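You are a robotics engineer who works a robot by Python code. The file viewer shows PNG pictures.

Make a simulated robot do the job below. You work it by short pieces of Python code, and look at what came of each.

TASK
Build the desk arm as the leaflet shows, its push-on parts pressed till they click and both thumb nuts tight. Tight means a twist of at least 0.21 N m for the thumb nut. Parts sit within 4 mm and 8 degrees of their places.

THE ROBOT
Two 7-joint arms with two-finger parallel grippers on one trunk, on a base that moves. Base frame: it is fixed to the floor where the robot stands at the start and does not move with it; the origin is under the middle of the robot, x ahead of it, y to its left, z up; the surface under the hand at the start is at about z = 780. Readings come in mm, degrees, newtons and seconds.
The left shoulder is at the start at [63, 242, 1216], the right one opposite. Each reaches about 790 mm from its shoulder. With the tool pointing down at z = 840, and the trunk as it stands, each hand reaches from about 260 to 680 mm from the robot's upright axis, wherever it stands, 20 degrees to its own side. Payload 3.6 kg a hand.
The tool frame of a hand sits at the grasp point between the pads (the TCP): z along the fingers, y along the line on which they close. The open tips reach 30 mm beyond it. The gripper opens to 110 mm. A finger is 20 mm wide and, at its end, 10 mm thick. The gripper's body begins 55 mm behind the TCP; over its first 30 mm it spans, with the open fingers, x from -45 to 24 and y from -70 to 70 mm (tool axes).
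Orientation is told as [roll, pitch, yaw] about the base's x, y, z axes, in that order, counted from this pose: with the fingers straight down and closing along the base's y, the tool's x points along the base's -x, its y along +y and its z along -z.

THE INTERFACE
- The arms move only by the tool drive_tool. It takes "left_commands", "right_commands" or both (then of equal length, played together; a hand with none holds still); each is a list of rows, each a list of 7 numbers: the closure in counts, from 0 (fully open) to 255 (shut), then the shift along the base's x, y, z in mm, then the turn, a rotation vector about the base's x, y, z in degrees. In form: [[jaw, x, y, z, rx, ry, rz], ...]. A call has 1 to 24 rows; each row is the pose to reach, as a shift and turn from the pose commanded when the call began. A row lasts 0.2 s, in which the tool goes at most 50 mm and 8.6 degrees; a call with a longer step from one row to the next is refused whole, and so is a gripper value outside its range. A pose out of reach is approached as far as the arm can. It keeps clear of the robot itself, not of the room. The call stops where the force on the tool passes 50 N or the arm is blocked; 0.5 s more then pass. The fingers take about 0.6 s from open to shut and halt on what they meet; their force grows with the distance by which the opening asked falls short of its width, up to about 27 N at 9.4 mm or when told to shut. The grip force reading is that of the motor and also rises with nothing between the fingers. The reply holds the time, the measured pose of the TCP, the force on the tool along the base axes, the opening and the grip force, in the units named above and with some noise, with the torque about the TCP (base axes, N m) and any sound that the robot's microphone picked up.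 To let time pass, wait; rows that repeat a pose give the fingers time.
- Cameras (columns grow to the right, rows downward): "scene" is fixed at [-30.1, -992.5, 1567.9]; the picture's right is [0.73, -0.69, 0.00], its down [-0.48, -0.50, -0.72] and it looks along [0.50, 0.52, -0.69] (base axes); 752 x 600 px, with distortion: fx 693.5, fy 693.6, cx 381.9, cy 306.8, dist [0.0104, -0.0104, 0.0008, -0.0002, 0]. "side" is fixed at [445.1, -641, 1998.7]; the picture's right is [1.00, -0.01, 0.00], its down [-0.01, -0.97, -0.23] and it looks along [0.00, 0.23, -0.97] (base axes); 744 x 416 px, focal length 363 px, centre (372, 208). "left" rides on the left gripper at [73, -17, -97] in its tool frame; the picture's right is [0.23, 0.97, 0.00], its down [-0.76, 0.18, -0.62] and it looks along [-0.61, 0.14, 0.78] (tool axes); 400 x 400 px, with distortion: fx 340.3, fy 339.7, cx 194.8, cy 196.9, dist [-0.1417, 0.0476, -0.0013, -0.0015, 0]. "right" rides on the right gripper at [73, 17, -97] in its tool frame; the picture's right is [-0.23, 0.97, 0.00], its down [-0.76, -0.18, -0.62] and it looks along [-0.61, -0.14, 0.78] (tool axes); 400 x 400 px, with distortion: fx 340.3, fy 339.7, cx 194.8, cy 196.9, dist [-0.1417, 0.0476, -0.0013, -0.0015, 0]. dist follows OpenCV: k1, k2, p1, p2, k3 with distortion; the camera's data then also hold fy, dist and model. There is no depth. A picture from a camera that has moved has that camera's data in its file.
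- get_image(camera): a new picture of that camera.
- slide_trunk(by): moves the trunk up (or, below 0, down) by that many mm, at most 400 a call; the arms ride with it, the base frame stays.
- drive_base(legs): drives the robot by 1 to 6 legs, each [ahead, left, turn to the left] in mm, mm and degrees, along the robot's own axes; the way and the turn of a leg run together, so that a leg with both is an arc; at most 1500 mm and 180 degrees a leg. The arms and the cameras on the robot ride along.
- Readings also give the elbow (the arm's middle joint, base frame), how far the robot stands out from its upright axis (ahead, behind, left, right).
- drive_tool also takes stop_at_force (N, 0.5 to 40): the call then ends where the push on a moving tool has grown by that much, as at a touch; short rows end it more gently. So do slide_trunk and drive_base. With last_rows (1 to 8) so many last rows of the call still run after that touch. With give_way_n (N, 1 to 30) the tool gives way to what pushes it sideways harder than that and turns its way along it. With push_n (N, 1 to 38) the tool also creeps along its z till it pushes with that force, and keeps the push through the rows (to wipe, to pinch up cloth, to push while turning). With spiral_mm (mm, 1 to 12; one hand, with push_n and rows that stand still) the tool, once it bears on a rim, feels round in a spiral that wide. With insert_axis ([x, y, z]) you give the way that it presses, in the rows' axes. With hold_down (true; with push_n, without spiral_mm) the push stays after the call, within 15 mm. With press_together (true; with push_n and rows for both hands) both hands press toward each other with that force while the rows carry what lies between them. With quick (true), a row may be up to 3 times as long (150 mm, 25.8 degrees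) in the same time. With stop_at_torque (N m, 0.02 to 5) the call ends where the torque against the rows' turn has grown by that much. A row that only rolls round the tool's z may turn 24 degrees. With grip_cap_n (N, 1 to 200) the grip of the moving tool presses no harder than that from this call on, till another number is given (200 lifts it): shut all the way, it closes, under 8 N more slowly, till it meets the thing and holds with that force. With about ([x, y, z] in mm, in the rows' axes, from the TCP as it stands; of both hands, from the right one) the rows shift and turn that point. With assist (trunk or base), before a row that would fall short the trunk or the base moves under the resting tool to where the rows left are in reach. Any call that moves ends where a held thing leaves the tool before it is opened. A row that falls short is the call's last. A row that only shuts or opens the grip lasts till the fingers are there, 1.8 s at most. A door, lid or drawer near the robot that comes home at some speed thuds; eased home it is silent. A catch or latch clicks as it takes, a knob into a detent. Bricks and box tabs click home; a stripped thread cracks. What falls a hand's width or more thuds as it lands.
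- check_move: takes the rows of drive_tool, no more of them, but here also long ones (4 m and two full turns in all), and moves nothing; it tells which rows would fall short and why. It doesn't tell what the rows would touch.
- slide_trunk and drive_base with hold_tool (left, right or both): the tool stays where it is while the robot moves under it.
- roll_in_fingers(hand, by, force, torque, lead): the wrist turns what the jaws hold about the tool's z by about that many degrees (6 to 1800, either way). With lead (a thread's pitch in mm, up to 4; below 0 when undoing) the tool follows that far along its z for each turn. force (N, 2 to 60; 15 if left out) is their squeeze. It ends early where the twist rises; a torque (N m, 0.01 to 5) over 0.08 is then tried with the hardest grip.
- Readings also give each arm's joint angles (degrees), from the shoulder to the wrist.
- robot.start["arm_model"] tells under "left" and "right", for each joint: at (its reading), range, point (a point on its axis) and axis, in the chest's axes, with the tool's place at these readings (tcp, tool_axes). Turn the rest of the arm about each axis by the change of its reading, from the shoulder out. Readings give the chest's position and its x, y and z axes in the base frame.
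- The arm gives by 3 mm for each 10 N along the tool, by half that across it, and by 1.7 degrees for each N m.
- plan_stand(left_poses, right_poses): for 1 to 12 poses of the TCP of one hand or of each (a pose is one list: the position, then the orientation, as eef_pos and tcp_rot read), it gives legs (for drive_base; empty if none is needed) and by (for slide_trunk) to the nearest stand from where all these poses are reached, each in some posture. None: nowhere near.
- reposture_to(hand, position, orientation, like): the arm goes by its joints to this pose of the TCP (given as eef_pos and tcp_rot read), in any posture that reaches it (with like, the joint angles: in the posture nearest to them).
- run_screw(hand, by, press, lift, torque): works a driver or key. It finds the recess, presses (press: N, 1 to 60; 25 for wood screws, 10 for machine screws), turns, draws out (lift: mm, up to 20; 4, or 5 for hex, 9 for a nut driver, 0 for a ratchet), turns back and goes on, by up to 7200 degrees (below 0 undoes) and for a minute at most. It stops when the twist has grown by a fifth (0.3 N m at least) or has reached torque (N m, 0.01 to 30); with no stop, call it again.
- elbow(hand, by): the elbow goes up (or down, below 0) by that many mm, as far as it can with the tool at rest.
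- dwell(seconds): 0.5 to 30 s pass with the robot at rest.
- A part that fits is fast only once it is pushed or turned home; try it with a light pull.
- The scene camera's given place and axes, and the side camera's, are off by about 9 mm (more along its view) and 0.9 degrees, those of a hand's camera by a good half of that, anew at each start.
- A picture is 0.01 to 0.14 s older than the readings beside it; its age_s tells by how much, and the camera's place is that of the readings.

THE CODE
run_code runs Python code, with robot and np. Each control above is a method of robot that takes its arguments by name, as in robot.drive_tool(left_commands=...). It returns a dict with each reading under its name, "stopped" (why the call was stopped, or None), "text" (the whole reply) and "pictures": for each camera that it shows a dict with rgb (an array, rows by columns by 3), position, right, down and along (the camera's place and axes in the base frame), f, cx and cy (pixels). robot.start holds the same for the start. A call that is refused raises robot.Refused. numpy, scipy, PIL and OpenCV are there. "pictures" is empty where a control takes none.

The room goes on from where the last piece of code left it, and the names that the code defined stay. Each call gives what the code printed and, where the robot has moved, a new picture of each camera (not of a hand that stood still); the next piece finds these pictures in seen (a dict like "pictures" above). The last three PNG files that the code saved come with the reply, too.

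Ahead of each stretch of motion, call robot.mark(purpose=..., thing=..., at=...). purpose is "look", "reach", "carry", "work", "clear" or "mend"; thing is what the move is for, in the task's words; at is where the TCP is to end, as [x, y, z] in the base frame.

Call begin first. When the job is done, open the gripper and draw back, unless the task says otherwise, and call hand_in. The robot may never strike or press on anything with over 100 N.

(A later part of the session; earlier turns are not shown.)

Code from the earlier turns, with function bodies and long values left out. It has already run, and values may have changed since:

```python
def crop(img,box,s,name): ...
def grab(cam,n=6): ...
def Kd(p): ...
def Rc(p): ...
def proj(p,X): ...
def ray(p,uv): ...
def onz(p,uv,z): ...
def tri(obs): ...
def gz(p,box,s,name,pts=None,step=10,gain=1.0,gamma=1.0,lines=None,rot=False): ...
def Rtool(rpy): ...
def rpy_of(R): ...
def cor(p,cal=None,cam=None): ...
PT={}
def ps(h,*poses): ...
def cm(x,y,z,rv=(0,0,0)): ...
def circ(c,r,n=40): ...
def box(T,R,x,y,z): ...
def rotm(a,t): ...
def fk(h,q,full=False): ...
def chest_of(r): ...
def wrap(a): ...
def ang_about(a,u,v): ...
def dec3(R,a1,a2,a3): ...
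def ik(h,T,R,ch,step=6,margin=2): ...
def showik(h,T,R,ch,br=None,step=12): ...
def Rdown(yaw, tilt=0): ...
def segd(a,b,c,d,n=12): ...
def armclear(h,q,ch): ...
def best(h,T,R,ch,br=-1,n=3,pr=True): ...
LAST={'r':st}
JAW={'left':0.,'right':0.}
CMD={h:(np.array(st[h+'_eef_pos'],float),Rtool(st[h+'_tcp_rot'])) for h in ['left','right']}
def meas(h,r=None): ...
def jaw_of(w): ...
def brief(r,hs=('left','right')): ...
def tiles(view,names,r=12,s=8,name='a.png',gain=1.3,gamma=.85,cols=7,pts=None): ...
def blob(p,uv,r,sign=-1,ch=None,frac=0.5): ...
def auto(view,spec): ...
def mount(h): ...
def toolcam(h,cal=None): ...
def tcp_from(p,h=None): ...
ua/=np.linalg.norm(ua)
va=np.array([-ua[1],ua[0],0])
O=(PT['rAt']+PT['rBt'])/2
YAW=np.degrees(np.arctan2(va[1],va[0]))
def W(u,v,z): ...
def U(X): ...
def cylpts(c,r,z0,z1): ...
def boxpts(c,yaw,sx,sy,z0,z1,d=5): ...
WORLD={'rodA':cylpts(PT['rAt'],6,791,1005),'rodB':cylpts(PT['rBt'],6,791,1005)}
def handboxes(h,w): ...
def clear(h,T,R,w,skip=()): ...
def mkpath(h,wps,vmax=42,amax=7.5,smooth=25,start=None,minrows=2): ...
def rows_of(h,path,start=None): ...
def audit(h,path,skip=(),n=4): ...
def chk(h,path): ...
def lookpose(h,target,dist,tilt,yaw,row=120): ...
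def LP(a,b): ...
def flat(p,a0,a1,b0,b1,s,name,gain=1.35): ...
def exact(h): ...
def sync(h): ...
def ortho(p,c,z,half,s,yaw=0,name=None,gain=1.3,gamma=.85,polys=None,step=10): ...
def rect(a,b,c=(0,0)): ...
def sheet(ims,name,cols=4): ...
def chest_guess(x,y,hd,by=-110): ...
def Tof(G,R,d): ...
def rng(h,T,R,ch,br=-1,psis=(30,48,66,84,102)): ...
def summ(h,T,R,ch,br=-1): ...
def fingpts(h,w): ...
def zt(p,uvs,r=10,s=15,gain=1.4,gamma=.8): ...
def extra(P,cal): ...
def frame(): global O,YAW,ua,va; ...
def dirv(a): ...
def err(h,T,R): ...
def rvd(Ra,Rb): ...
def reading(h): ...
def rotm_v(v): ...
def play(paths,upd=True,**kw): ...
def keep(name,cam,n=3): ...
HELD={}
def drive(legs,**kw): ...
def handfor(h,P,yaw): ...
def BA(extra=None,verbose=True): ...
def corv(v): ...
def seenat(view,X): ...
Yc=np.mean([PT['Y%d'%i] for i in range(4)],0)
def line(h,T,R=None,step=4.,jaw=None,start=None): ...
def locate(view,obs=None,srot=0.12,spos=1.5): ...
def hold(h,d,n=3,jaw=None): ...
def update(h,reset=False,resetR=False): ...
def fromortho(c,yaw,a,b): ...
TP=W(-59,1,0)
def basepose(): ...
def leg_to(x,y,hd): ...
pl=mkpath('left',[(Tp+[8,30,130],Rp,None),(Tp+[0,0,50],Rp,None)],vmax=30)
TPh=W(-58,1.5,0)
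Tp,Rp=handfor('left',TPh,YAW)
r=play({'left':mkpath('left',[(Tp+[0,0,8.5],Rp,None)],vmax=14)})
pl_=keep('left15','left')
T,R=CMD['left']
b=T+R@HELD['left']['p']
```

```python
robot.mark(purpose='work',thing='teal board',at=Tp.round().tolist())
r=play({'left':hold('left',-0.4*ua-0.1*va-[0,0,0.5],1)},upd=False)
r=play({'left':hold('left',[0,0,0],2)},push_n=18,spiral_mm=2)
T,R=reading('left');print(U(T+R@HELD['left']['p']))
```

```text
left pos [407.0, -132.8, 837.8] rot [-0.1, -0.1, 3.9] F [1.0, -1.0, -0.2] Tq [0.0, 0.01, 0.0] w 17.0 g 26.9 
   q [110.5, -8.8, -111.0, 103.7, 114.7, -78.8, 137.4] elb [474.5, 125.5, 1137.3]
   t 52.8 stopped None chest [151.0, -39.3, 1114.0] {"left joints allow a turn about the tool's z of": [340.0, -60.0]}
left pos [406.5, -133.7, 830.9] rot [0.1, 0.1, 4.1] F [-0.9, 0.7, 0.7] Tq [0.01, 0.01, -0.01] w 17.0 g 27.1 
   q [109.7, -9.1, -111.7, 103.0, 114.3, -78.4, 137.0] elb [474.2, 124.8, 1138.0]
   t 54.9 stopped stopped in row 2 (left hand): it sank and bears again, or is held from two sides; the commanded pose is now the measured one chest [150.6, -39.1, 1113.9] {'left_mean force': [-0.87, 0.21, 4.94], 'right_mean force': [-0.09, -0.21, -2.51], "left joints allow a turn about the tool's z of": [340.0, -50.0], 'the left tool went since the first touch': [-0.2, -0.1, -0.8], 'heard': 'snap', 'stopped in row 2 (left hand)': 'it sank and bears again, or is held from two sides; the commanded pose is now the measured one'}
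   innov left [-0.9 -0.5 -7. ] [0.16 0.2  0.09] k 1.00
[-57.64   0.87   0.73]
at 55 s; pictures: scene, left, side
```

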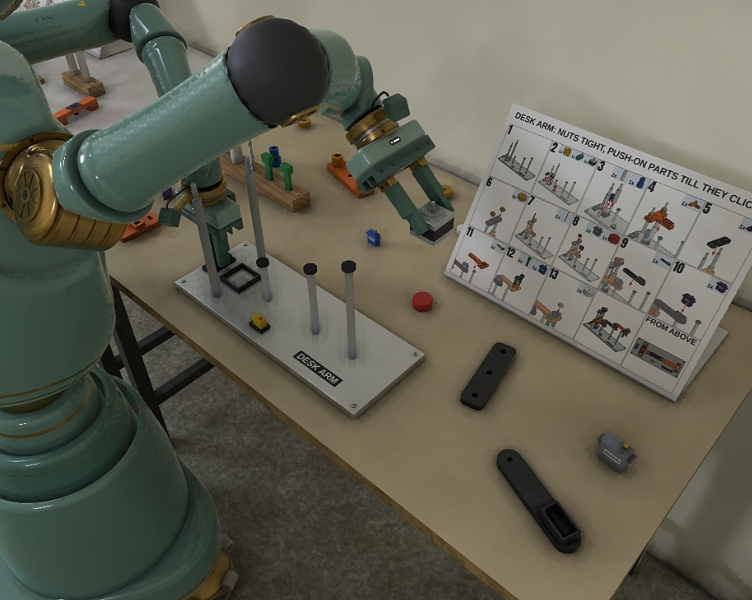

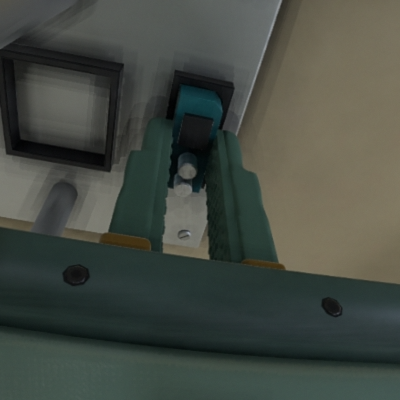

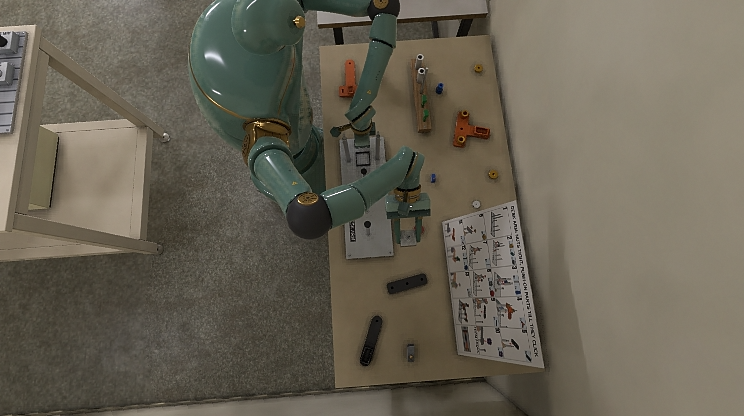

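```python
WORLD['teal']=boxpts(W(-58,1,0),YAW,46,18,791,818)
T,R=CMD['left'];ch=chest_of(LAST['r'])
R52=Rdown(YAW+90,52);G1=PT['sp1']-[0,0,20];Ts=Tof(G1,R52,18);print(PT['sp1'],PT['sp2'])
pl=hold('left',[0,0,0],2,jaw_of(27));JAW['left']=jaw_of(27)
pl+=mkpath('left',[(T+[0,0,35],None,None),(T+[-3,50,75],None,None),([480,90,950],Rdown(45,20),40),([580,220,925],Rdown(85,45),44),(Ts-35*ua+[0,0,25],R52,44)])
audit('left',pl,skip=('plate','table','teal'));chk('left',pl)
Tq,Rq=handfor('right',W(0,0,0),YAW)
pr=mkpath('right',[([515,-380,1050],Rdown(112,36),None),([500,-250,1075],Rdown(120,30),None),([470,-140,1070],Rdown(120,30),None),([440,-85,985],Rdown(115,30),None),([412,-100,920],Rdown(100,40),None)],vmax=36)
audit('right',pr);chk('right',pr)
```

```text
[609.92 157.94 866.6 ] [613.69 103.04 866.62]
left 21 rows; clearance [('rodA', (0.0, 'wrist', 0)), ('rodB', (0.0, 'wrist', 0)), ('sp1', (19.1, 'tip1', 20)), ('rack', (49.3, 'tip1', 20))]
check: every row is in reach
right 18 rows; clearance [('rodB', (34.9, 'tip1', 10)), ('teal', (73.4, 'tip1', 17)), ('rodA', (76.2, 'tip1', 17)), ('p3', (91.9, 'body', 0))]
check: right hand would fall short: row 9, 10, 11, 12, 13, 14, 15, 16, 17, 18 (row 9: joint 2, 5 at its end (1 is at the shoulder); short by 9.0 mm and 0.0 degrees; the last pose is in reach with the trunk moved by -150.0 mm; with assist the robot looks for a place from which the rows are in reach)
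at 55 s; pictures: scene, side
```

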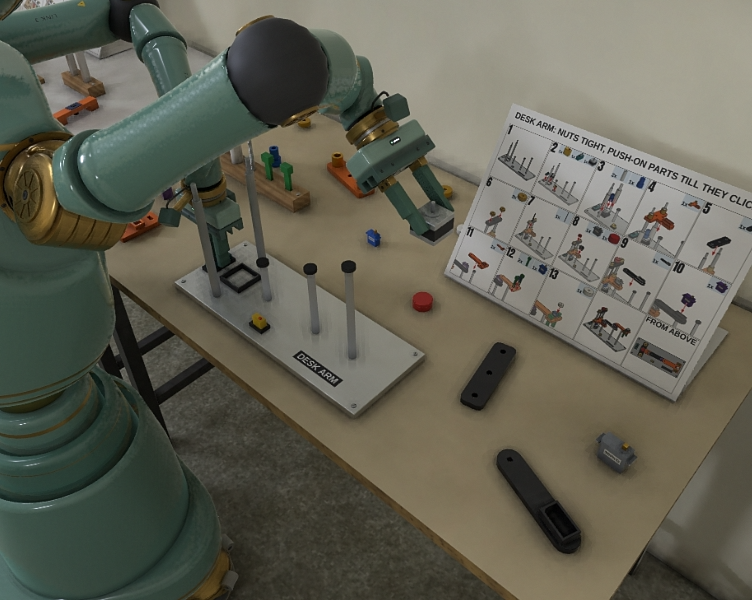

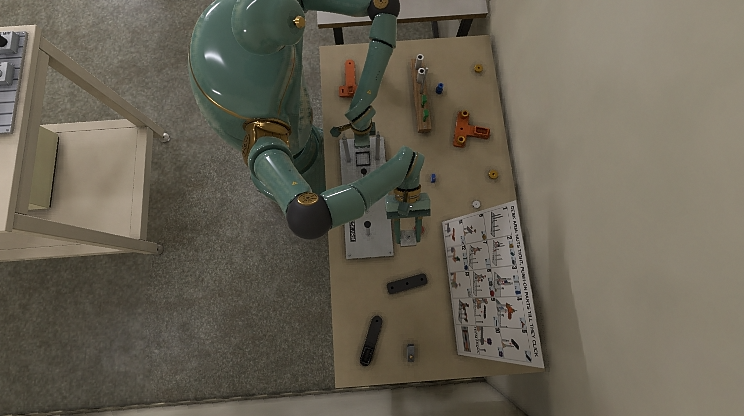

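```python
def jsim(h,q0,q1,ch,w=42,skip=(),pr=True):
    out=[]
    for t in np.linspace(0,1,11):
        q=np.array(q0)+t*(np.array(q1)-q0);T,R,pts,ax=fk(h,q,True);T=ch[0]+ch[1]@T;R=ch[1]@R
        c=clear(h,T,R,w,skip)[0];out.append((T,R,c))
        if pr: print('%.1f'%t,T.round(0),R[:,2].round(2),'elb',(ch[0]+ch[1]@pts[3]).round(0),'%.0f %s %s'%c)
    return out
q0=np.array(LAST['r']['right_joint angles'])
for P,R_ in [([510,-330,1080],Rdown(120,30)),([520,-450,1060],Rdown(110,30))]:
    o=[x for x in best('right',np.array(P,float),R_,ch,pr=False) if x[1][1]<90 and x[0] in(48,66)]
    for x in o:
        print(P,x[0],x[1].round(0));jsim('right',q0,x[1],ch)
```

```text
[510, -330, 1080] 66 [ 155.   48. -122.  126.  139. -120.  -14.]
0.0 [ 535. -484. 1031.] [ 0.05 -0.76 -0.64] elb [ 318. -492. 1285.] 86 fing1 p3
0.1 [ 484. -550. 1050.] [-0.05 -0.71 -0.7 ] elb [ 248. -529. 1284.] 93 bump p3
0.2 [ 440. -580. 1035.] [-0.1  -0.58 -0.81] elb [ 192. -558. 1254.] 93 bump p3
0.3 [ 420. -577. 1001.] [-0.09 -0.41 -0.91] elb [ 161. -579. 1207.] 77 bump p3
0.4 [ 427. -544.  967.] [-0.05 -0.23 -0.97] elb [ 160. -591. 1156.] 46 bump p3
0.5 [ 451. -493.  950.] [ 0.   -0.08 -1.  ] elb [ 186. -593. 1117.] 12 fing1 p3
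0.6 [ 479. -433.  954.] [ 0.04 -0.   -1.  ] elb [ 230. -588. 1101.] 8 fing1 p3
0.7 [ 500. -379.  975.] [ 0.07 -0.   -1.  ] elb [ 278. -574. 1114.] 45 tip1 p2
0.8 [ 510. -340. 1004.] [ 0.12 -0.08 -0.99] elb [ 316. -553. 1153.] 77 tip1 p2
0.9 [ 513. -323. 1039.] [ 0.18 -0.24 -0.95] elb [ 331. -527. 1213.] 108 tip1 p2
1.0 [ 510. -330. 1080.] [ 0.25 -0.43 -0.87] elb [ 318. -496. 1280.] 127 bump rodB
at 55 s; pictures: none, as the robot has not moved
```

```python
def jcost(h,q0,q1,ch):
    Ts=[];cs=[]
    for t in np.linspace(0,1,7):
        T,R=fk(h,np.array(q0)+t*(np.array(q1)-q0));T=ch[0]+ch[1]@T;R=ch[1]@R;Ts.append(T)
        cs.append(min(np.linalg.norm(WORLD[n]-(T+25*R[:,2]),axis=1).min() for n in('p3','p2','rodA','rodB'))-40)
    Ts=np.array(Ts);d=Ts[-1]-Ts[0];t=np.clip((Ts-Ts[0])@d/max(d@d,1),0,1)
    return min(Ts[0,2],Ts[-1,2])-Ts[:,2].min(),np.linalg.norm(Ts-Ts[0]-t[:,None]*d,axis=1).max(),min(cs)
res=[]
for x in (500,560,620):
  for y in (-560,-450,-340):
    for z in (1040,1100):
      for yw,th in [(100,40),(120,30),(150,30),(120,10),(150,50)]:
        for o in ik('right',np.array([x,y,z],float),Rdown(yw,th),ch,12,6)[0]:
            if o[1][1]<88 and o[1][5]<0 and 20<o[0]<115:
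                s_,dv,c_=jcost('right',q0,o[1],ch);res.append((s_,dv,c_,(x,y,z,yw,th),o[0],o[1].round(0)))
res=[x for x in res if x[0]<42 and x[1]<170];print(len(res))
for x in sorted(res,key=lambda x:-x[2])[:14]: print('sink %.0f dev %.0f clr %.0f'%x[:3],x[3:])
```

```text
37
sink 29 dev 141 clr 81 ((500, -560, 1040, 100, 40), np.int64(96), array([ 116.,   82.,  -90.,  118.,  125., -155.,  -10.]))
sink 0 dev 50 clr 81 ((500, -560, 1040, 120, 30), np.int64(108), array([  46.,   83.,  -11.,  118.,  120., -143.,  -45.]))
sink 2 dev 100 clr 81 ((500, -560, 1040, 120, 10), np.int64(108), array([  83.,   83.,  -46.,  103.,  141., -145.,  -47.]))
sink 0 dev 120 clr 81 ((500, -560, 1100, 120, 30), np.int64(108), array([ 111.,   84.,  -68.,  113.,  133., -151.,  -40.]))
sink 0 dev 146 clr 81 ((500, -560, 1100, 120, 10), np.int64(108), array([ 129.,   80.,  -87.,   97.,  155., -156.,  -39.]))
sink 13 dev 140 clr 81 ((560, -560, 1040, 120, 30), np.int64(108), array([  83.,   76.,  -49.,  106.,  113., -139.,  -50.]))
sink 0 dev 94 clr 81 ((560, -560, 1040, 150, 30), np.int64(108), array([  61.,   83.,  -27.,  108.,  106., -114.,  -95.]))
sink 27 dev 163 clr 81 ((560, -560, 1040, 120, 10), np.int64(108), array([  99.,   73.,  -64.,   90.,  134., -142.,  -53.]))
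sink 0 dev 6 clr 81 ((560, -560, 1040, 150, 50), np.int64(108), array([  2.,  80.,  28., 122.,  79., -97., -96.]))
sink 0 dev 167 clr 81 ((560, -560, 1100, 120, 30), np.int64(108), array([ 109.,   74.,  -68.,  101.,  124., -147.,  -46.]))
sink 0 dev 154 clr 81 ((560, -560, 1100, 150, 30), np.int64(108), array([ 113.,   82.,  -73.,  104.,  116., -120.,  -93.]))
sink 0 dev 18 clr 81 ((560, -560, 1100, 150, 50), np.int64(108), array([  20.,   86.,   18.,  119.,   89., -102.,  -96.]))
sink 26 dev 147 clr 81 ((560, -450, 1040, 150, 50), np.int64(96), array([ 100.,   81.,  -75.,  134.,   84., -110.,  -66.]))
sink 12 dev 105 clr 81 ((560, -450, 1040, 150, 50), np.int64(108), array([  59.,   74.,  -29.,  134.,   86., -122.,  -67.]))
at 55 s; pictures: none, as the robot has not moved
```

```python
def repost(h,T,R,like):
    r=robot.reposture_to(hand=h,position=[float(x) for x in T],orientation=[float(x) for x in rpy_of(R)],like=[float(x) for x in like]);brief(r,[h])
    CMD[h]=(np.array(T,float),R);update(h,True);return r
robot.mark(purpose='carry',thing='stepper motor',at=Tq.round().tolist())
jsim('right',q0,[59,74,-29,134,86,-122,-67],ch)
r=repost('right',[560,-450,1040],Rdown(150,50),[59,74,-29,134,86,-122,-67])
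pr=mkpath('right',[([535,-340,1060],Rdown(135,36),None),([505,-240,1075],Rdown(125,30),None),([470,-140,1070],Rdown(120,30),None),([440,-85,985],Rdown(115,30),None),([412,-100,920],Rdown(100,40),None)],vmax=36)
audit('right',pr);chk('right',pr+[(Tq+[0,15,50],Rq,255),(Tq,Rq,255)])
```

```text
0.0 [ 535. -484. 1031.] [ 0.05 -0.76 -0.64] elb [ 318. -492. 1285.] 86 fing1 p3
0.1 [ 519. -520. 1047.] [ 0.06 -0.76 -0.65] elb [ 281. -517. 1281.] 92 bump p3
0.2 [ 503. -547. 1053.] [ 0.08 -0.75 -0.66] elb [ 247. -539. 1269.] 95 bump p3
0.3 [ 490. -565. 1052.] [ 0.11 -0.72 -0.68] elb [ 219. -557. 1248.] 98 bump p3
0.4 [ 482. -574. 1045.] [ 0.15 -0.69 -0.7 ] elb [ 198. -572. 1221.] 98 bump p3
0.5 [ 481. -574. 1035.] [ 0.21 -0.66 -0.72] elb [ 185. -583. 1191.] 92 bump p3
0.6 [ 488. -565. 1026.] [ 0.28 -0.61 -0.74] elb [ 182. -590. 1158.] 83 bump p3
0.7 [ 502. -547. 1020.] [ 0.37 -0.56 -0.74] elb [ 188. -593. 1127.] 73 bump p3
0.8 [ 520. -521. 1020.] [ 0.47 -0.51 -0.72] elb [ 203. -592. 1098.] 68 bump p3
0.9 [ 541. -488. 1027.] [ 0.57 -0.45 -0.69] elb [ 225. -587. 1075.] 72 bump p3
1.0 [ 562. -449. 1043.] [ 0.67 -0.38 -0.64] elb [ 254. -578. 1059.] 90 bump p3
right pos [559.5, -449.9, 1041.0] rot [0.2, 49.7, 150.0] F [-0.5, 0.0, -2.4] Tq [-0.01, 0.02, -0.01] w 41.9 g 27.0 
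   q [59.5, 74.6, -30.2, 133.8, 86.3, -121.7, -67.5] elb [252.9, -578.2, 1060.5]
   t 57.7 stopped None chest [149.9, -38.4, 1116.2] {}
   innov right [-0.2 -0.3  1.5] [ 0.03  0.27 -0.11] k 1.00
right 17 rows; clearance [('rodB', (36.0, 'tip1', 9)), ('teal', (73.4, 'tip1', 16)), ('rodA', (76.2, 'tip1', 16)), ('p3', (90.5, 'bump', 0))]
check: right hand would fall short: row 11, 12, 13, 14, 15, 16, 17, 18, 19 (row 11: the arm would meet the other arm; short by 21.0 mm and 1.0 degrees; the last pose is in reach with the trunk moved by 200.0 mm; with assist the robot looks for a place from which the rows are in reach)
at 58 s; pictures: scene, right, side
```

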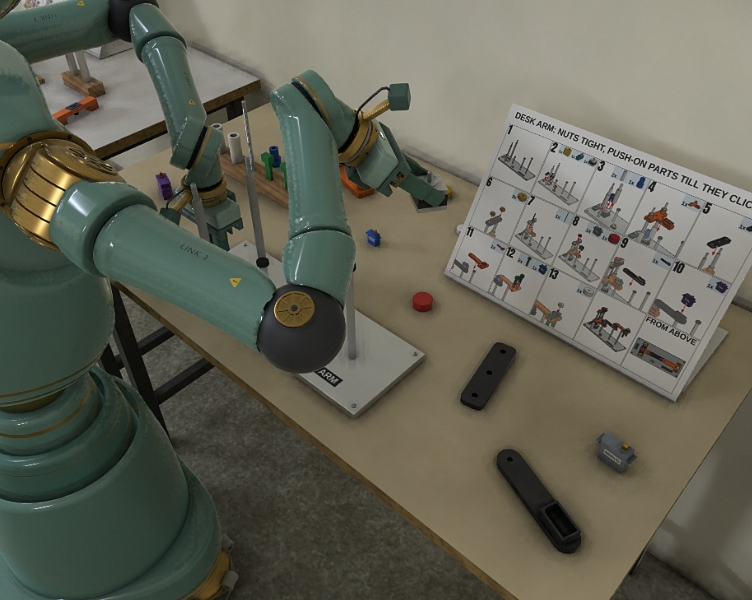

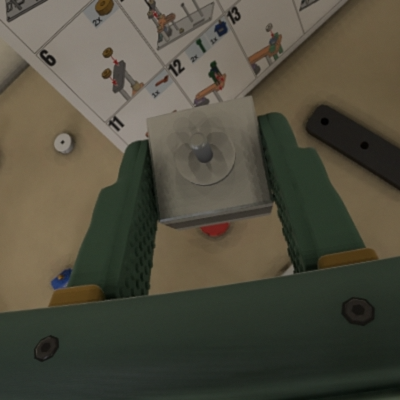

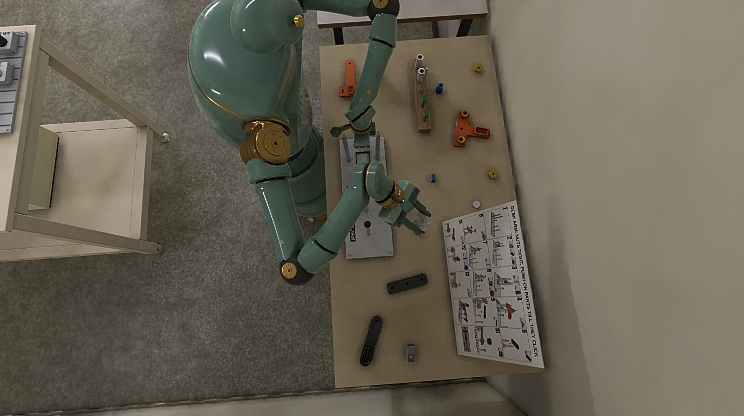

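```python
pr=mkpath('right',[([535,-340,1060],Rdown(135,36),None),([505,-240,1075],Rdown(125,30),None)],vmax=24)
robot.mark(purpose='clear',thing='teal board',at=pl[7][0].round().tolist())
r=play({'left':pl[:7]},upd=False)
robot.mark(purpose='reach',thing='first spacer, while the stepper motor is carried over the rods',at=pl[-1][0].round().tolist())
r=play({'left':pl[7:],'right':pr})
pr=mkpath('right',[([470,-140,1070],Rdown(120,30),None),([440,-85,985],Rdown(115,30),None),([412,-100,920],Rdown(100,40),None)],vmax=36)
audit('right',pr);chk('right',pr+[(Tq+[0,15,50],Rq,255),(Tq,Rq,255)])
pl_=keep('left16','left')
sheet([ortho(pl_,PT['sp1'],PT['sp1'][2],25,16,YAW,polys=[circ((0,0,0),11)[:,:2]],step=5),gz(pl_,(0,0,400,400),2,None,step=20,pts=proj(pl_,[PT[n] for n in['sp1','sp2','rkL','rkR','coup','lead']]))],'a.png',2)
```

```text
left pos [422.0, -36.5, 917.1] rot [-1.3, 5.4, 14.5] F [0.0, -0.4, 0.3] Tq [0.01, 0.02, -0.01] w 29.8 g 0.1 
   q [120.7, 13.3, -107.4, 119.6, 126.5, -78.8, 137.8] elb [470.4, 246.0, 1197.4]
   t 60.5 stopped None chest [149.0, -38.8, 1114.2] {"left joints allow a turn about the tool's z of": [360.0, -80.0]}
left pos [607.6, 205.8, 882.4] rot [0.3, 51.9, 94.2] F [-0.6, 0.1, 0.6] Tq [0.01, -0.01, 0.02] w 43.1 g 0.1 
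   q [92.8, 62.1, -97.3, 89.6, 157.1, -64.1, 115.1] elb [340.0, 464.4, 1082.0]
right pos [506.0, -238.3, 1072.2] rot [0.1, 30.3, 125.0] F [0.9, -0.3, -1.6] Tq [-0.02, 0.05, 0.02] w 41.9 g 26.9 
   q [137.7, 35.7, -102.6, 124.4, 146.3, -131.7, 5.0] elb [388.2, -440.9, 1266.2]
   t 64.1 stopped None chest [149.7, -38.9, 1118.9] {"left joints allow a turn about the tool's z of": [350.0, -60.0], "right joints allow a turn about the tool's z of": [200.0, -200.0]}
   innov left [ 1.4  0.4 -0.7] [ 0.08  0.27 -0.08] k 0.67
   innov right [ 0.7  1.2 -2.2] [-0.26 -0.11 -0.12] k 0.67
right 11 rows; clearance [('rodB', (35.0, 'tip1', 3)), ('teal', (73.4, 'tip1', 10)), ('rodA', (76.2, 'tip1', 10))]
check: every row is in reach
at 64 s; pictures: scene, right, left, side, a.png
```

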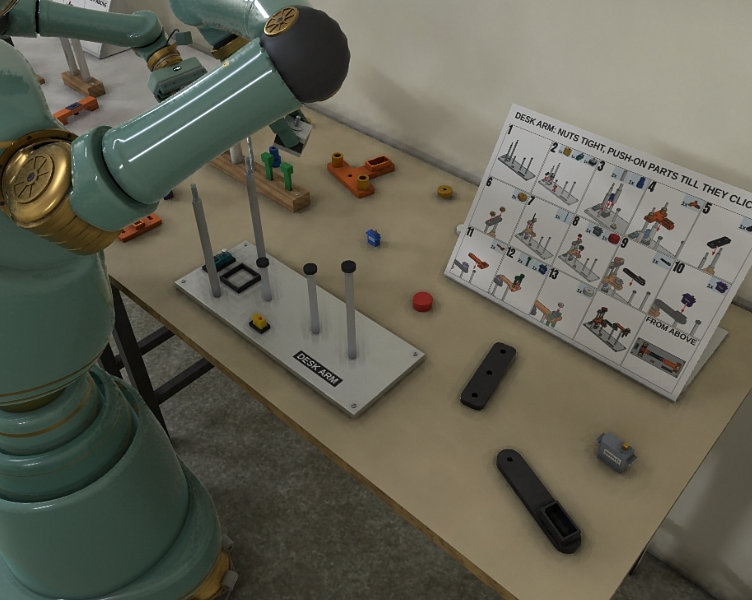

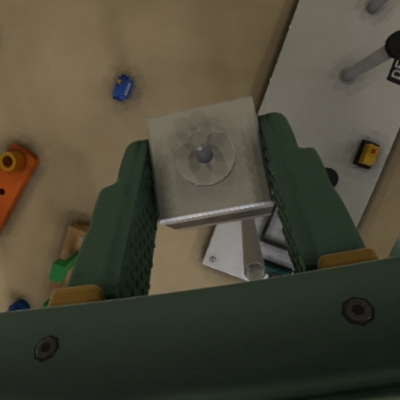

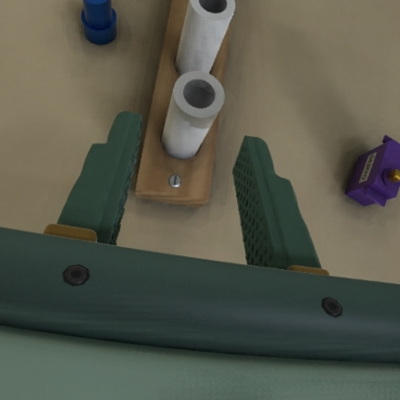

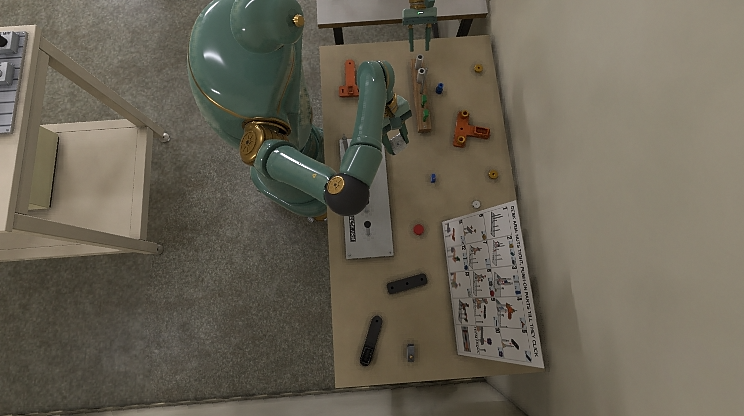

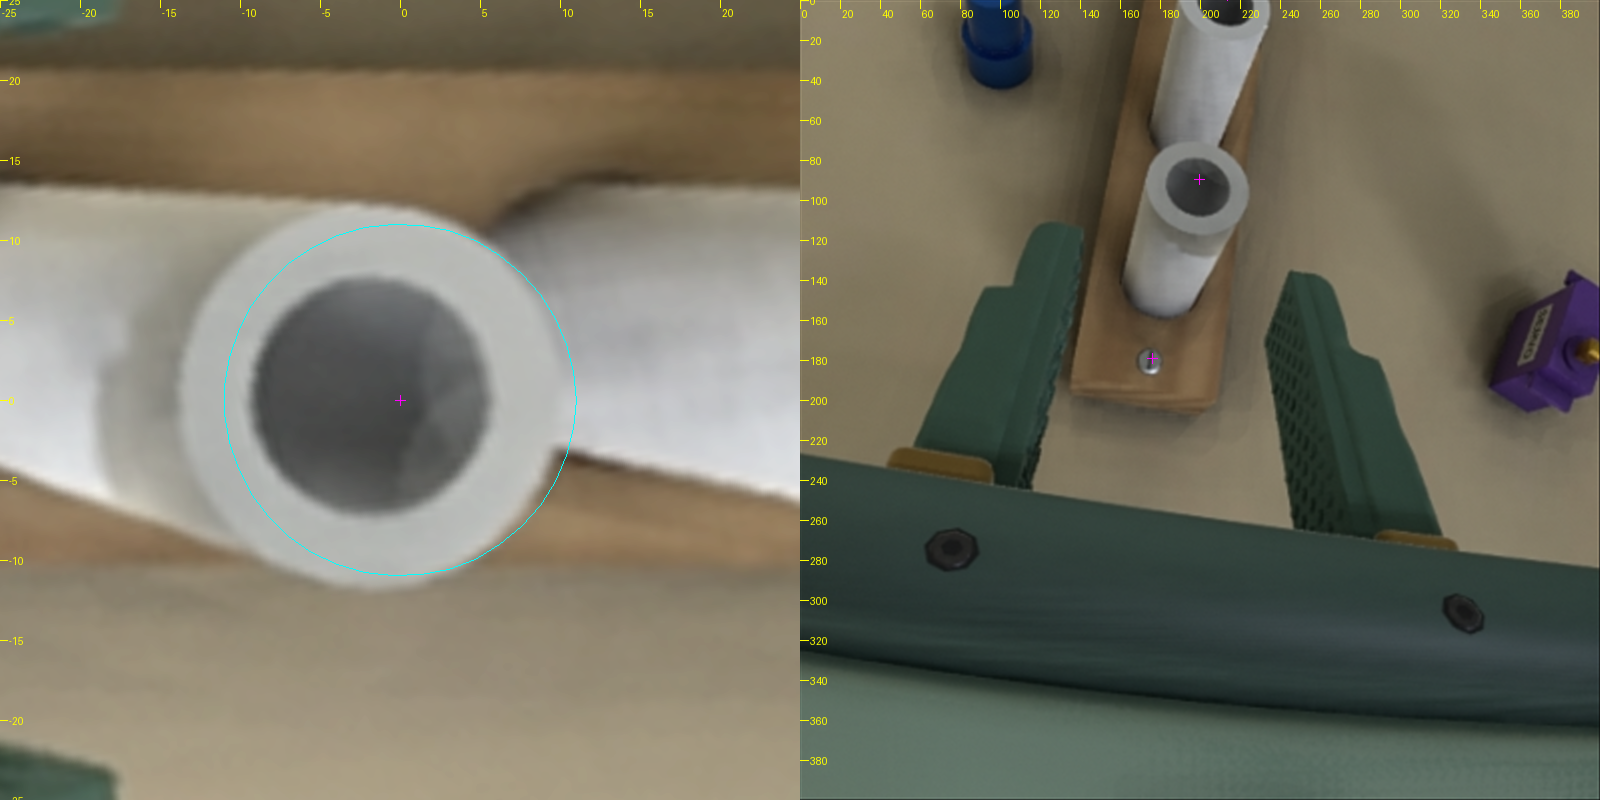

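```python
from scipy.spatial import cKDTree
HP={}
def setheld(h,P): HP[h]=np.array(P)@HELD[h]['R'].T+HELD[h]['p']
def audit2(h,path,skip=(),n=3):
    audit(h,path,skip,n=4)
    if h in HP:
        tr={k:cKDTree(v) for k,v in WORLD.items() if k not in skip};b={};prev=CMD[h]
        for i,(T,R,j) in enumerate(path):
            for f in (.25,.5,.75,1):
                X=HP[h]@(rotm_v(rvd(R,prev[1])*f)@prev[1]).T+prev[0]+f*(T-prev[0])
                for k,t in tr.items():
                    d=t.query(X)[0].min()
                    if k not in b or d<b[k][0]: b[k]=(round(float(d),1),i)
            prev=(T,R)
        print('   held',sorted(b.items(),key=lambda kv:kv[1][0])[:n])
mp=boxpts((0,0),0,42,42,0,32,7);mp=np.vstack([mp,mp*[1,1,0]]);setheld('right',mp)
pr=mkpath('right',[([490,-140,1080],Rdown(120,30),None),([445,-80,990],Rdown(115,30),None),([410,-95,925],Rdown(100,40),None),(Tq-52*ua+[0,0,62],Rq,None)],vmax=36)
audit2('right',pr);chk('right',pr)
robot.mark(purpose='carry',thing='stepper motor',at=Tq.round().tolist())
r=play({'right':pr});print('armclear',armclear('right',r['right_joint angles'],chest_of(r)))
pr_=keep('right17','right')
o=best('right',*CMD['right'],chest_of(r),pr=False);print([(int(x[0]),x[2].round().tolist()) for x in o])
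sheet([ortho(pr_,W(0,0,0),O[2]+8,60,6.67,YAW,polys=[rect(49.2,49.2)],step=10),gz(pr_,(0,0,400,400),2,None,step=20,gain=1.4,pts=proj(pr_,[PT[n] for n in['M0','M1','M2','M3','p1','Y0','Y3','rAb']]))],'a.png',2)
```

```text
right 13 rows; clearance [('rodB', (46.2, 'tip1', 5)), ('teal', (46.8, 'tip-1', 12)), ('rodA', (48.9, 'tip1', 12))]
   held [('rodB', (26.5, 4)), ('teal', (35.7, 12)), ('rodA', (36.8, 12))]
check: every row is in reach
right pos [403.6, -124.4, 893.0] rot [-0.3, 50.3, 94.1] F [-0.8, 0.5, -3.4] Tq [0.06, 0.0, 0.0] w 41.9 g 26.9 
   q [126.9, -14.7, -125.2, 111.2, 153.7, -114.3, 50.7] elb [445.5, -180.7, 1215.1]
   t 67.2 stopped None chest [151.3, -37.8, 1113.8] {"right joints allow a turn about the tool's z of": [130.0, -250.0]}
   innov right [0.1 0.1 1.7] [-0.18 -0.23  0.18] k 0.62
armclear 98.16102176943653
[(36, [427.0, -159.0, 1238.0]), (42, [440.0, -173.0, 1224.0]), (48, [451.0, -187.0, 1207.0]), (54, [461.0, -200.0, 1189.0]), (60, [468.0, -212.0, 1169.0]), (66, [474.0, -222.0, 1148.0])]
at 67 s; pictures: scene, right, side, a.png
```

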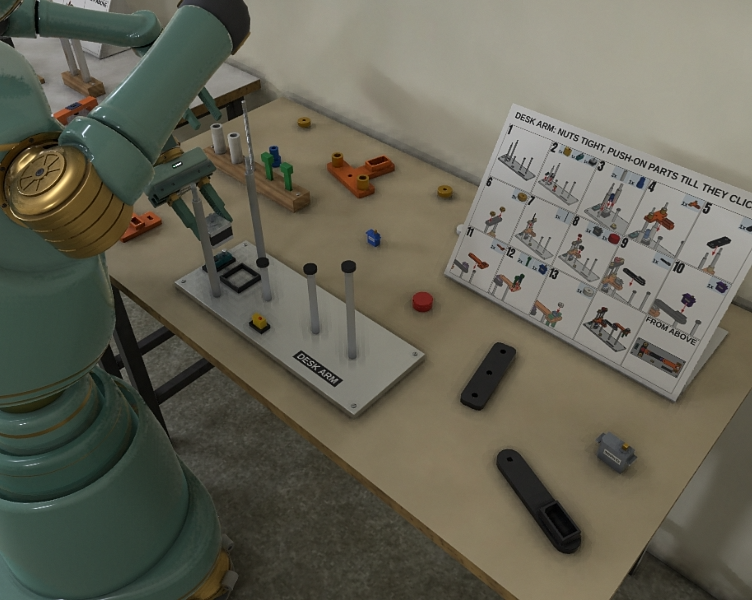

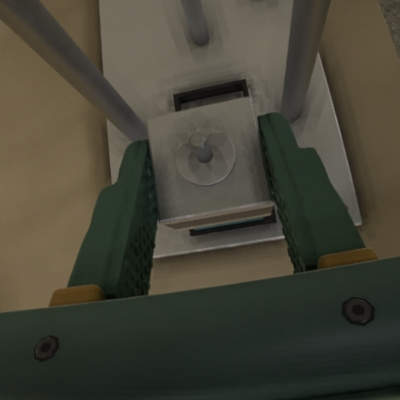

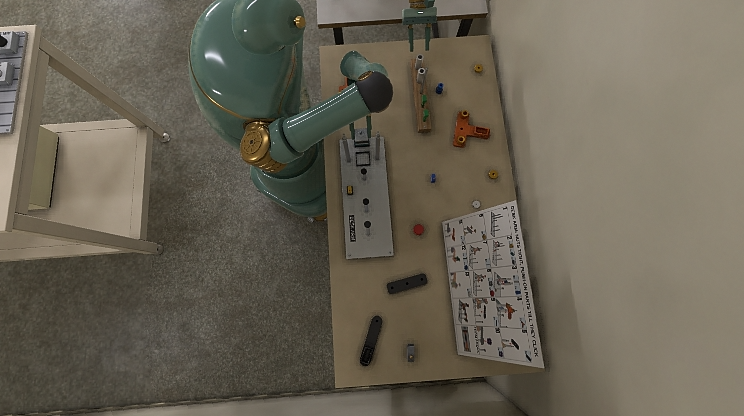

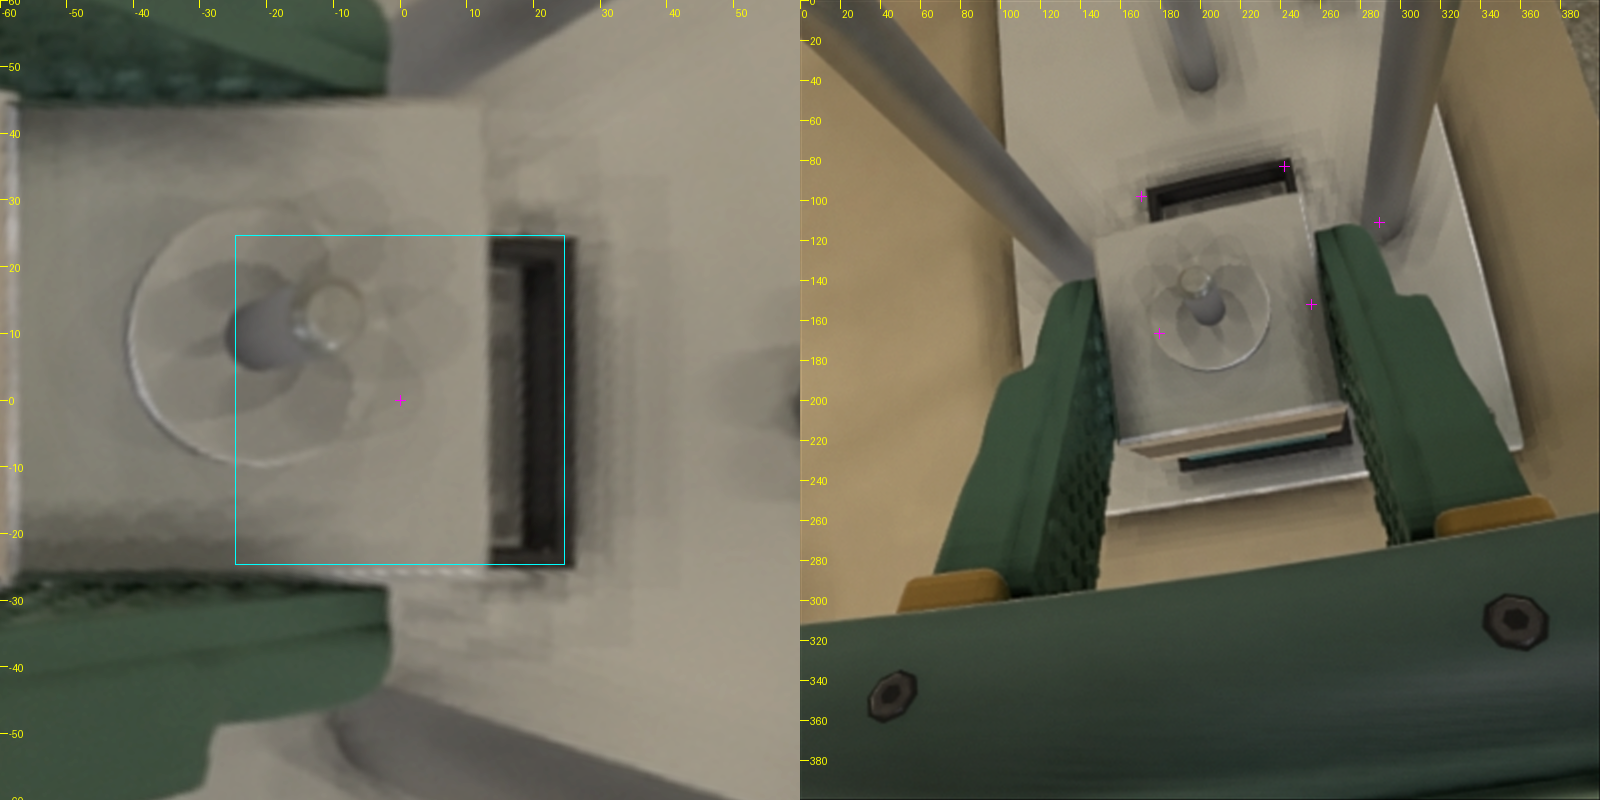

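```python
HELD['right']['p']=HELD['right']['p']+HELD['right']['R']@np.array([0,0,-1.2]);setheld('right',mp)
MPh=W(1.3,-0.45,0);Tq,Rq=handfor('right',MPh,YAW)
pr=mkpath('right',[(Tq+[0,0,36]-6*ua,Rq,None),(Tq+[0,0,16],Rq,None)],vmax=14,smooth=8)
audit2('right',pr)
r=play({'right':pr});print('armclear',armclear('right',r['right_joint angles'],chest_of(r)))
pr_=keep('right18','right');T,R=CMD['right'];b=T+R@HELD['right']['p'];print(U(b))
sheet([ortho(pr_,W(0,0,0),O[2]+8,60,6.67,YAW,polys=[rect(49.6,49.6,U(MPh)[:2])],step=10),ortho(pr_,W(0,0,0),b[2],60,6.67,YAW,polys=[rect(42,42,U(b)[:2])],step=10),gz(grab('scene'),(170,180,300,310),6,None,gain=1.4),gz(pr_,(0,0,400,400),2,None,step=20,gain=1.4,pts=proj(pr_,[PT[n] for n in['M0','M1','M2','M3','T2','T3','Y0','Y3','rAb','cNL','cFL','sFL','sNL']]))],'a.png',2)
```

```text
right 8 rows; clearance [('rodA', (12.9, 'cam', 7)), ('rodB', (28.0, 'fing-1', 7)), ('plate', (29.0, 'tip-1', 7)), ('teal', (34.2, 'fing1', 7))]
   held [('plate', (16.6, 7)), ('teal', (19.6, 4)), ('rodB', (21.7, 3))]
right pos [407.4, -178.6, 846.2] rot [-0.3, 50.3, 94.3] F [0.0, -0.6, -2.3] Tq [0.04, 0.01, -0.04] w 41.9 g 27.5 
   q [118.6, -8.1, -132.1, 116.5, 140.4, -110.8, 53.2] elb [463.2, -219.2, 1177.9]
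   t 69.2 stopped None chest [149.4, -38.7, 1116.7] {"right joints allow a turn about the tool's z of": [140.0, -260.0]}
   innov right [ 0.4 -1.3 -0.5] [-0.17 -0.19  0.36] k 0.62
armclear 35.79094273221405
[ 2.16 -0.13 15.74]
at 69 s; pictures: scene, right, side, a.png
```

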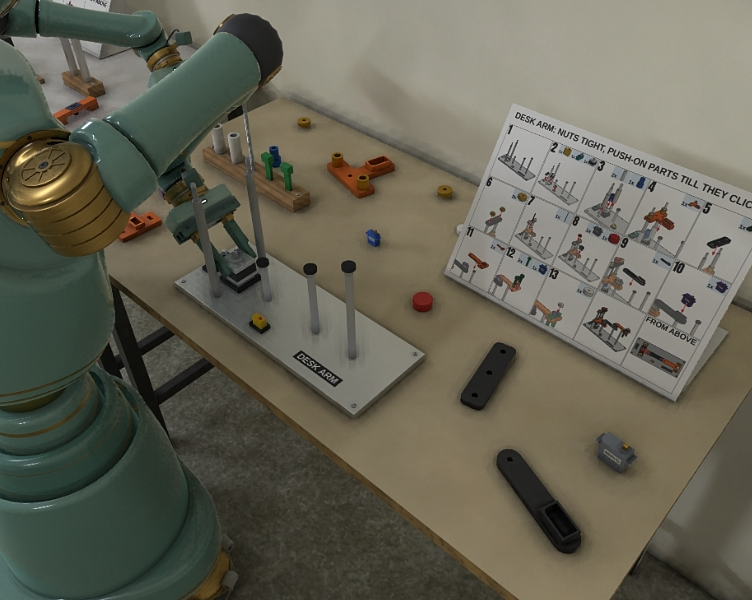

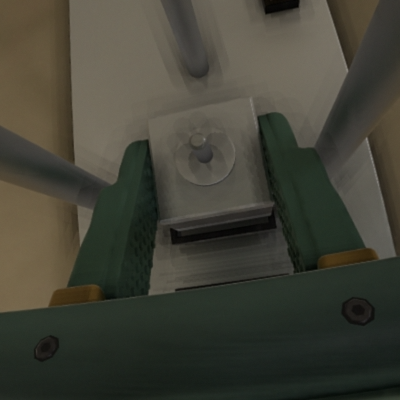

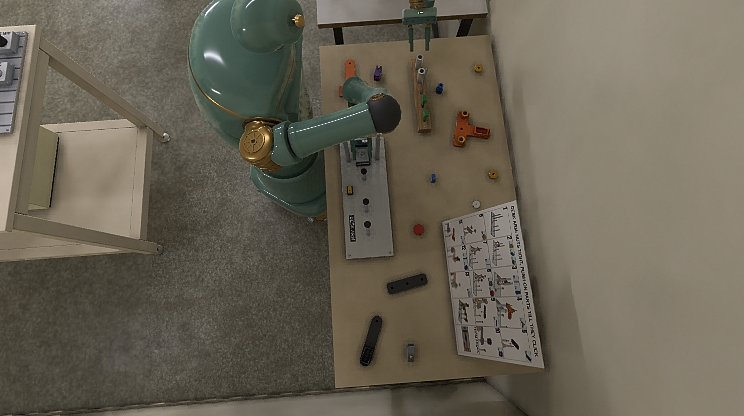

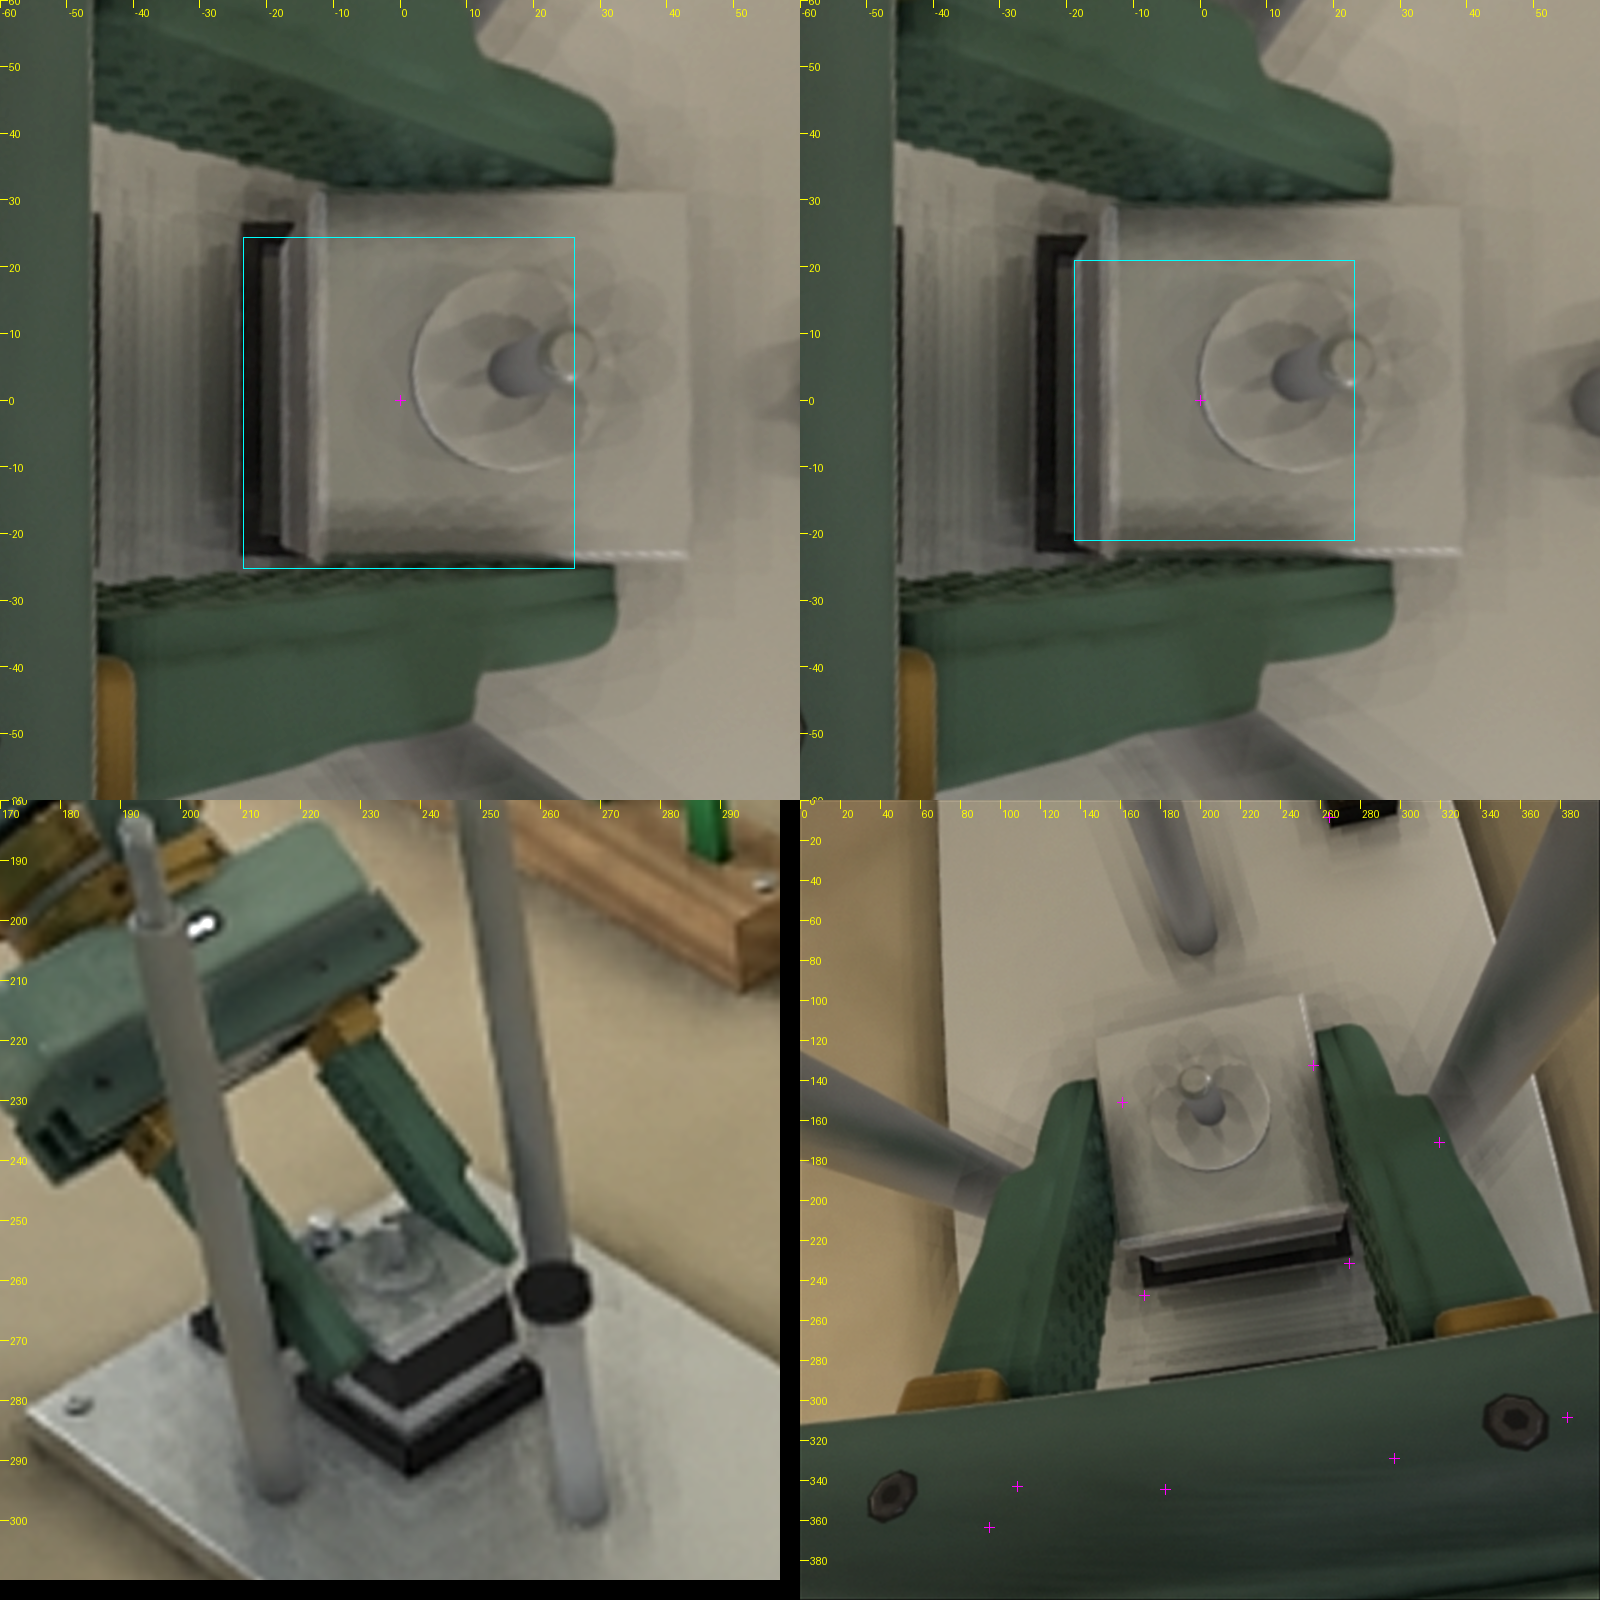

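```python
robot.mark(purpose='work',thing='stepper motor',at=Tq.round().tolist())
d=-1.1*ua+1.7*va
r=play({'right':hold('right',d-[0,0,2.5],1)+hold('right',d-[0,0,5],1)},upd=False)
r=play({'right':hold('right',[0,0,0],2)},push_n=16,spiral_mm=2,insert_axis=[0,0,-1])
T,R=reading('right');print(U(T+R@HELD['right']['p']),'armclear',armclear('right',r['right_joint angles'],chest_of(r)))
```

```text
right pos [409.1, -177.9, 842.7] rot [0.4, 50.0, 94.6] F [-1.3, -0.5, -1.8] Tq [0.0, 0.01, -0.06] w 41.9 g 27.0 
   q [117.8, -7.9, -132.3, 115.3, 140.1, -110.9, 52.3] elb [468.9, -219.3, 1173.1]
   t 69.9 stopped None chest [149.0, -39.0, 1116.7] {"right joints allow a turn about the tool's z of": [140.0, -260.0]}
right pos [407.9, -177.2, 832.6] rot [0.2, 50.4, 93.7] F [-3.0, 3.3, 3.0] Tq [-0.03, 0.03, 0.15] w 41.9 g 26.9 
   q [117.5, -9.8, -134.5, 114.1, 139.1, -107.6, 51.0] elb [465.1, -209.9, 1172.6]
   t 88.5 stopped None chest [149.1, -38.2, 1116.6] {'left_mean force': [0.0, 0.02, 0.04], 'right_mean force': [-2.77, 0.07, 4.58], "right joints allow a turn about the tool's z of": [130.0, -260.0], 'the right tool went since the first touch': [0.2, -0.3, 0.0]}
   innov right [ -0.2  -1.1 -10.8] [-0.13  0.15 -0.79] k 1.00
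[0.86 0.52 1.51] armclear 31.684440472857517
at 88 s; pictures: scene, right, side
```

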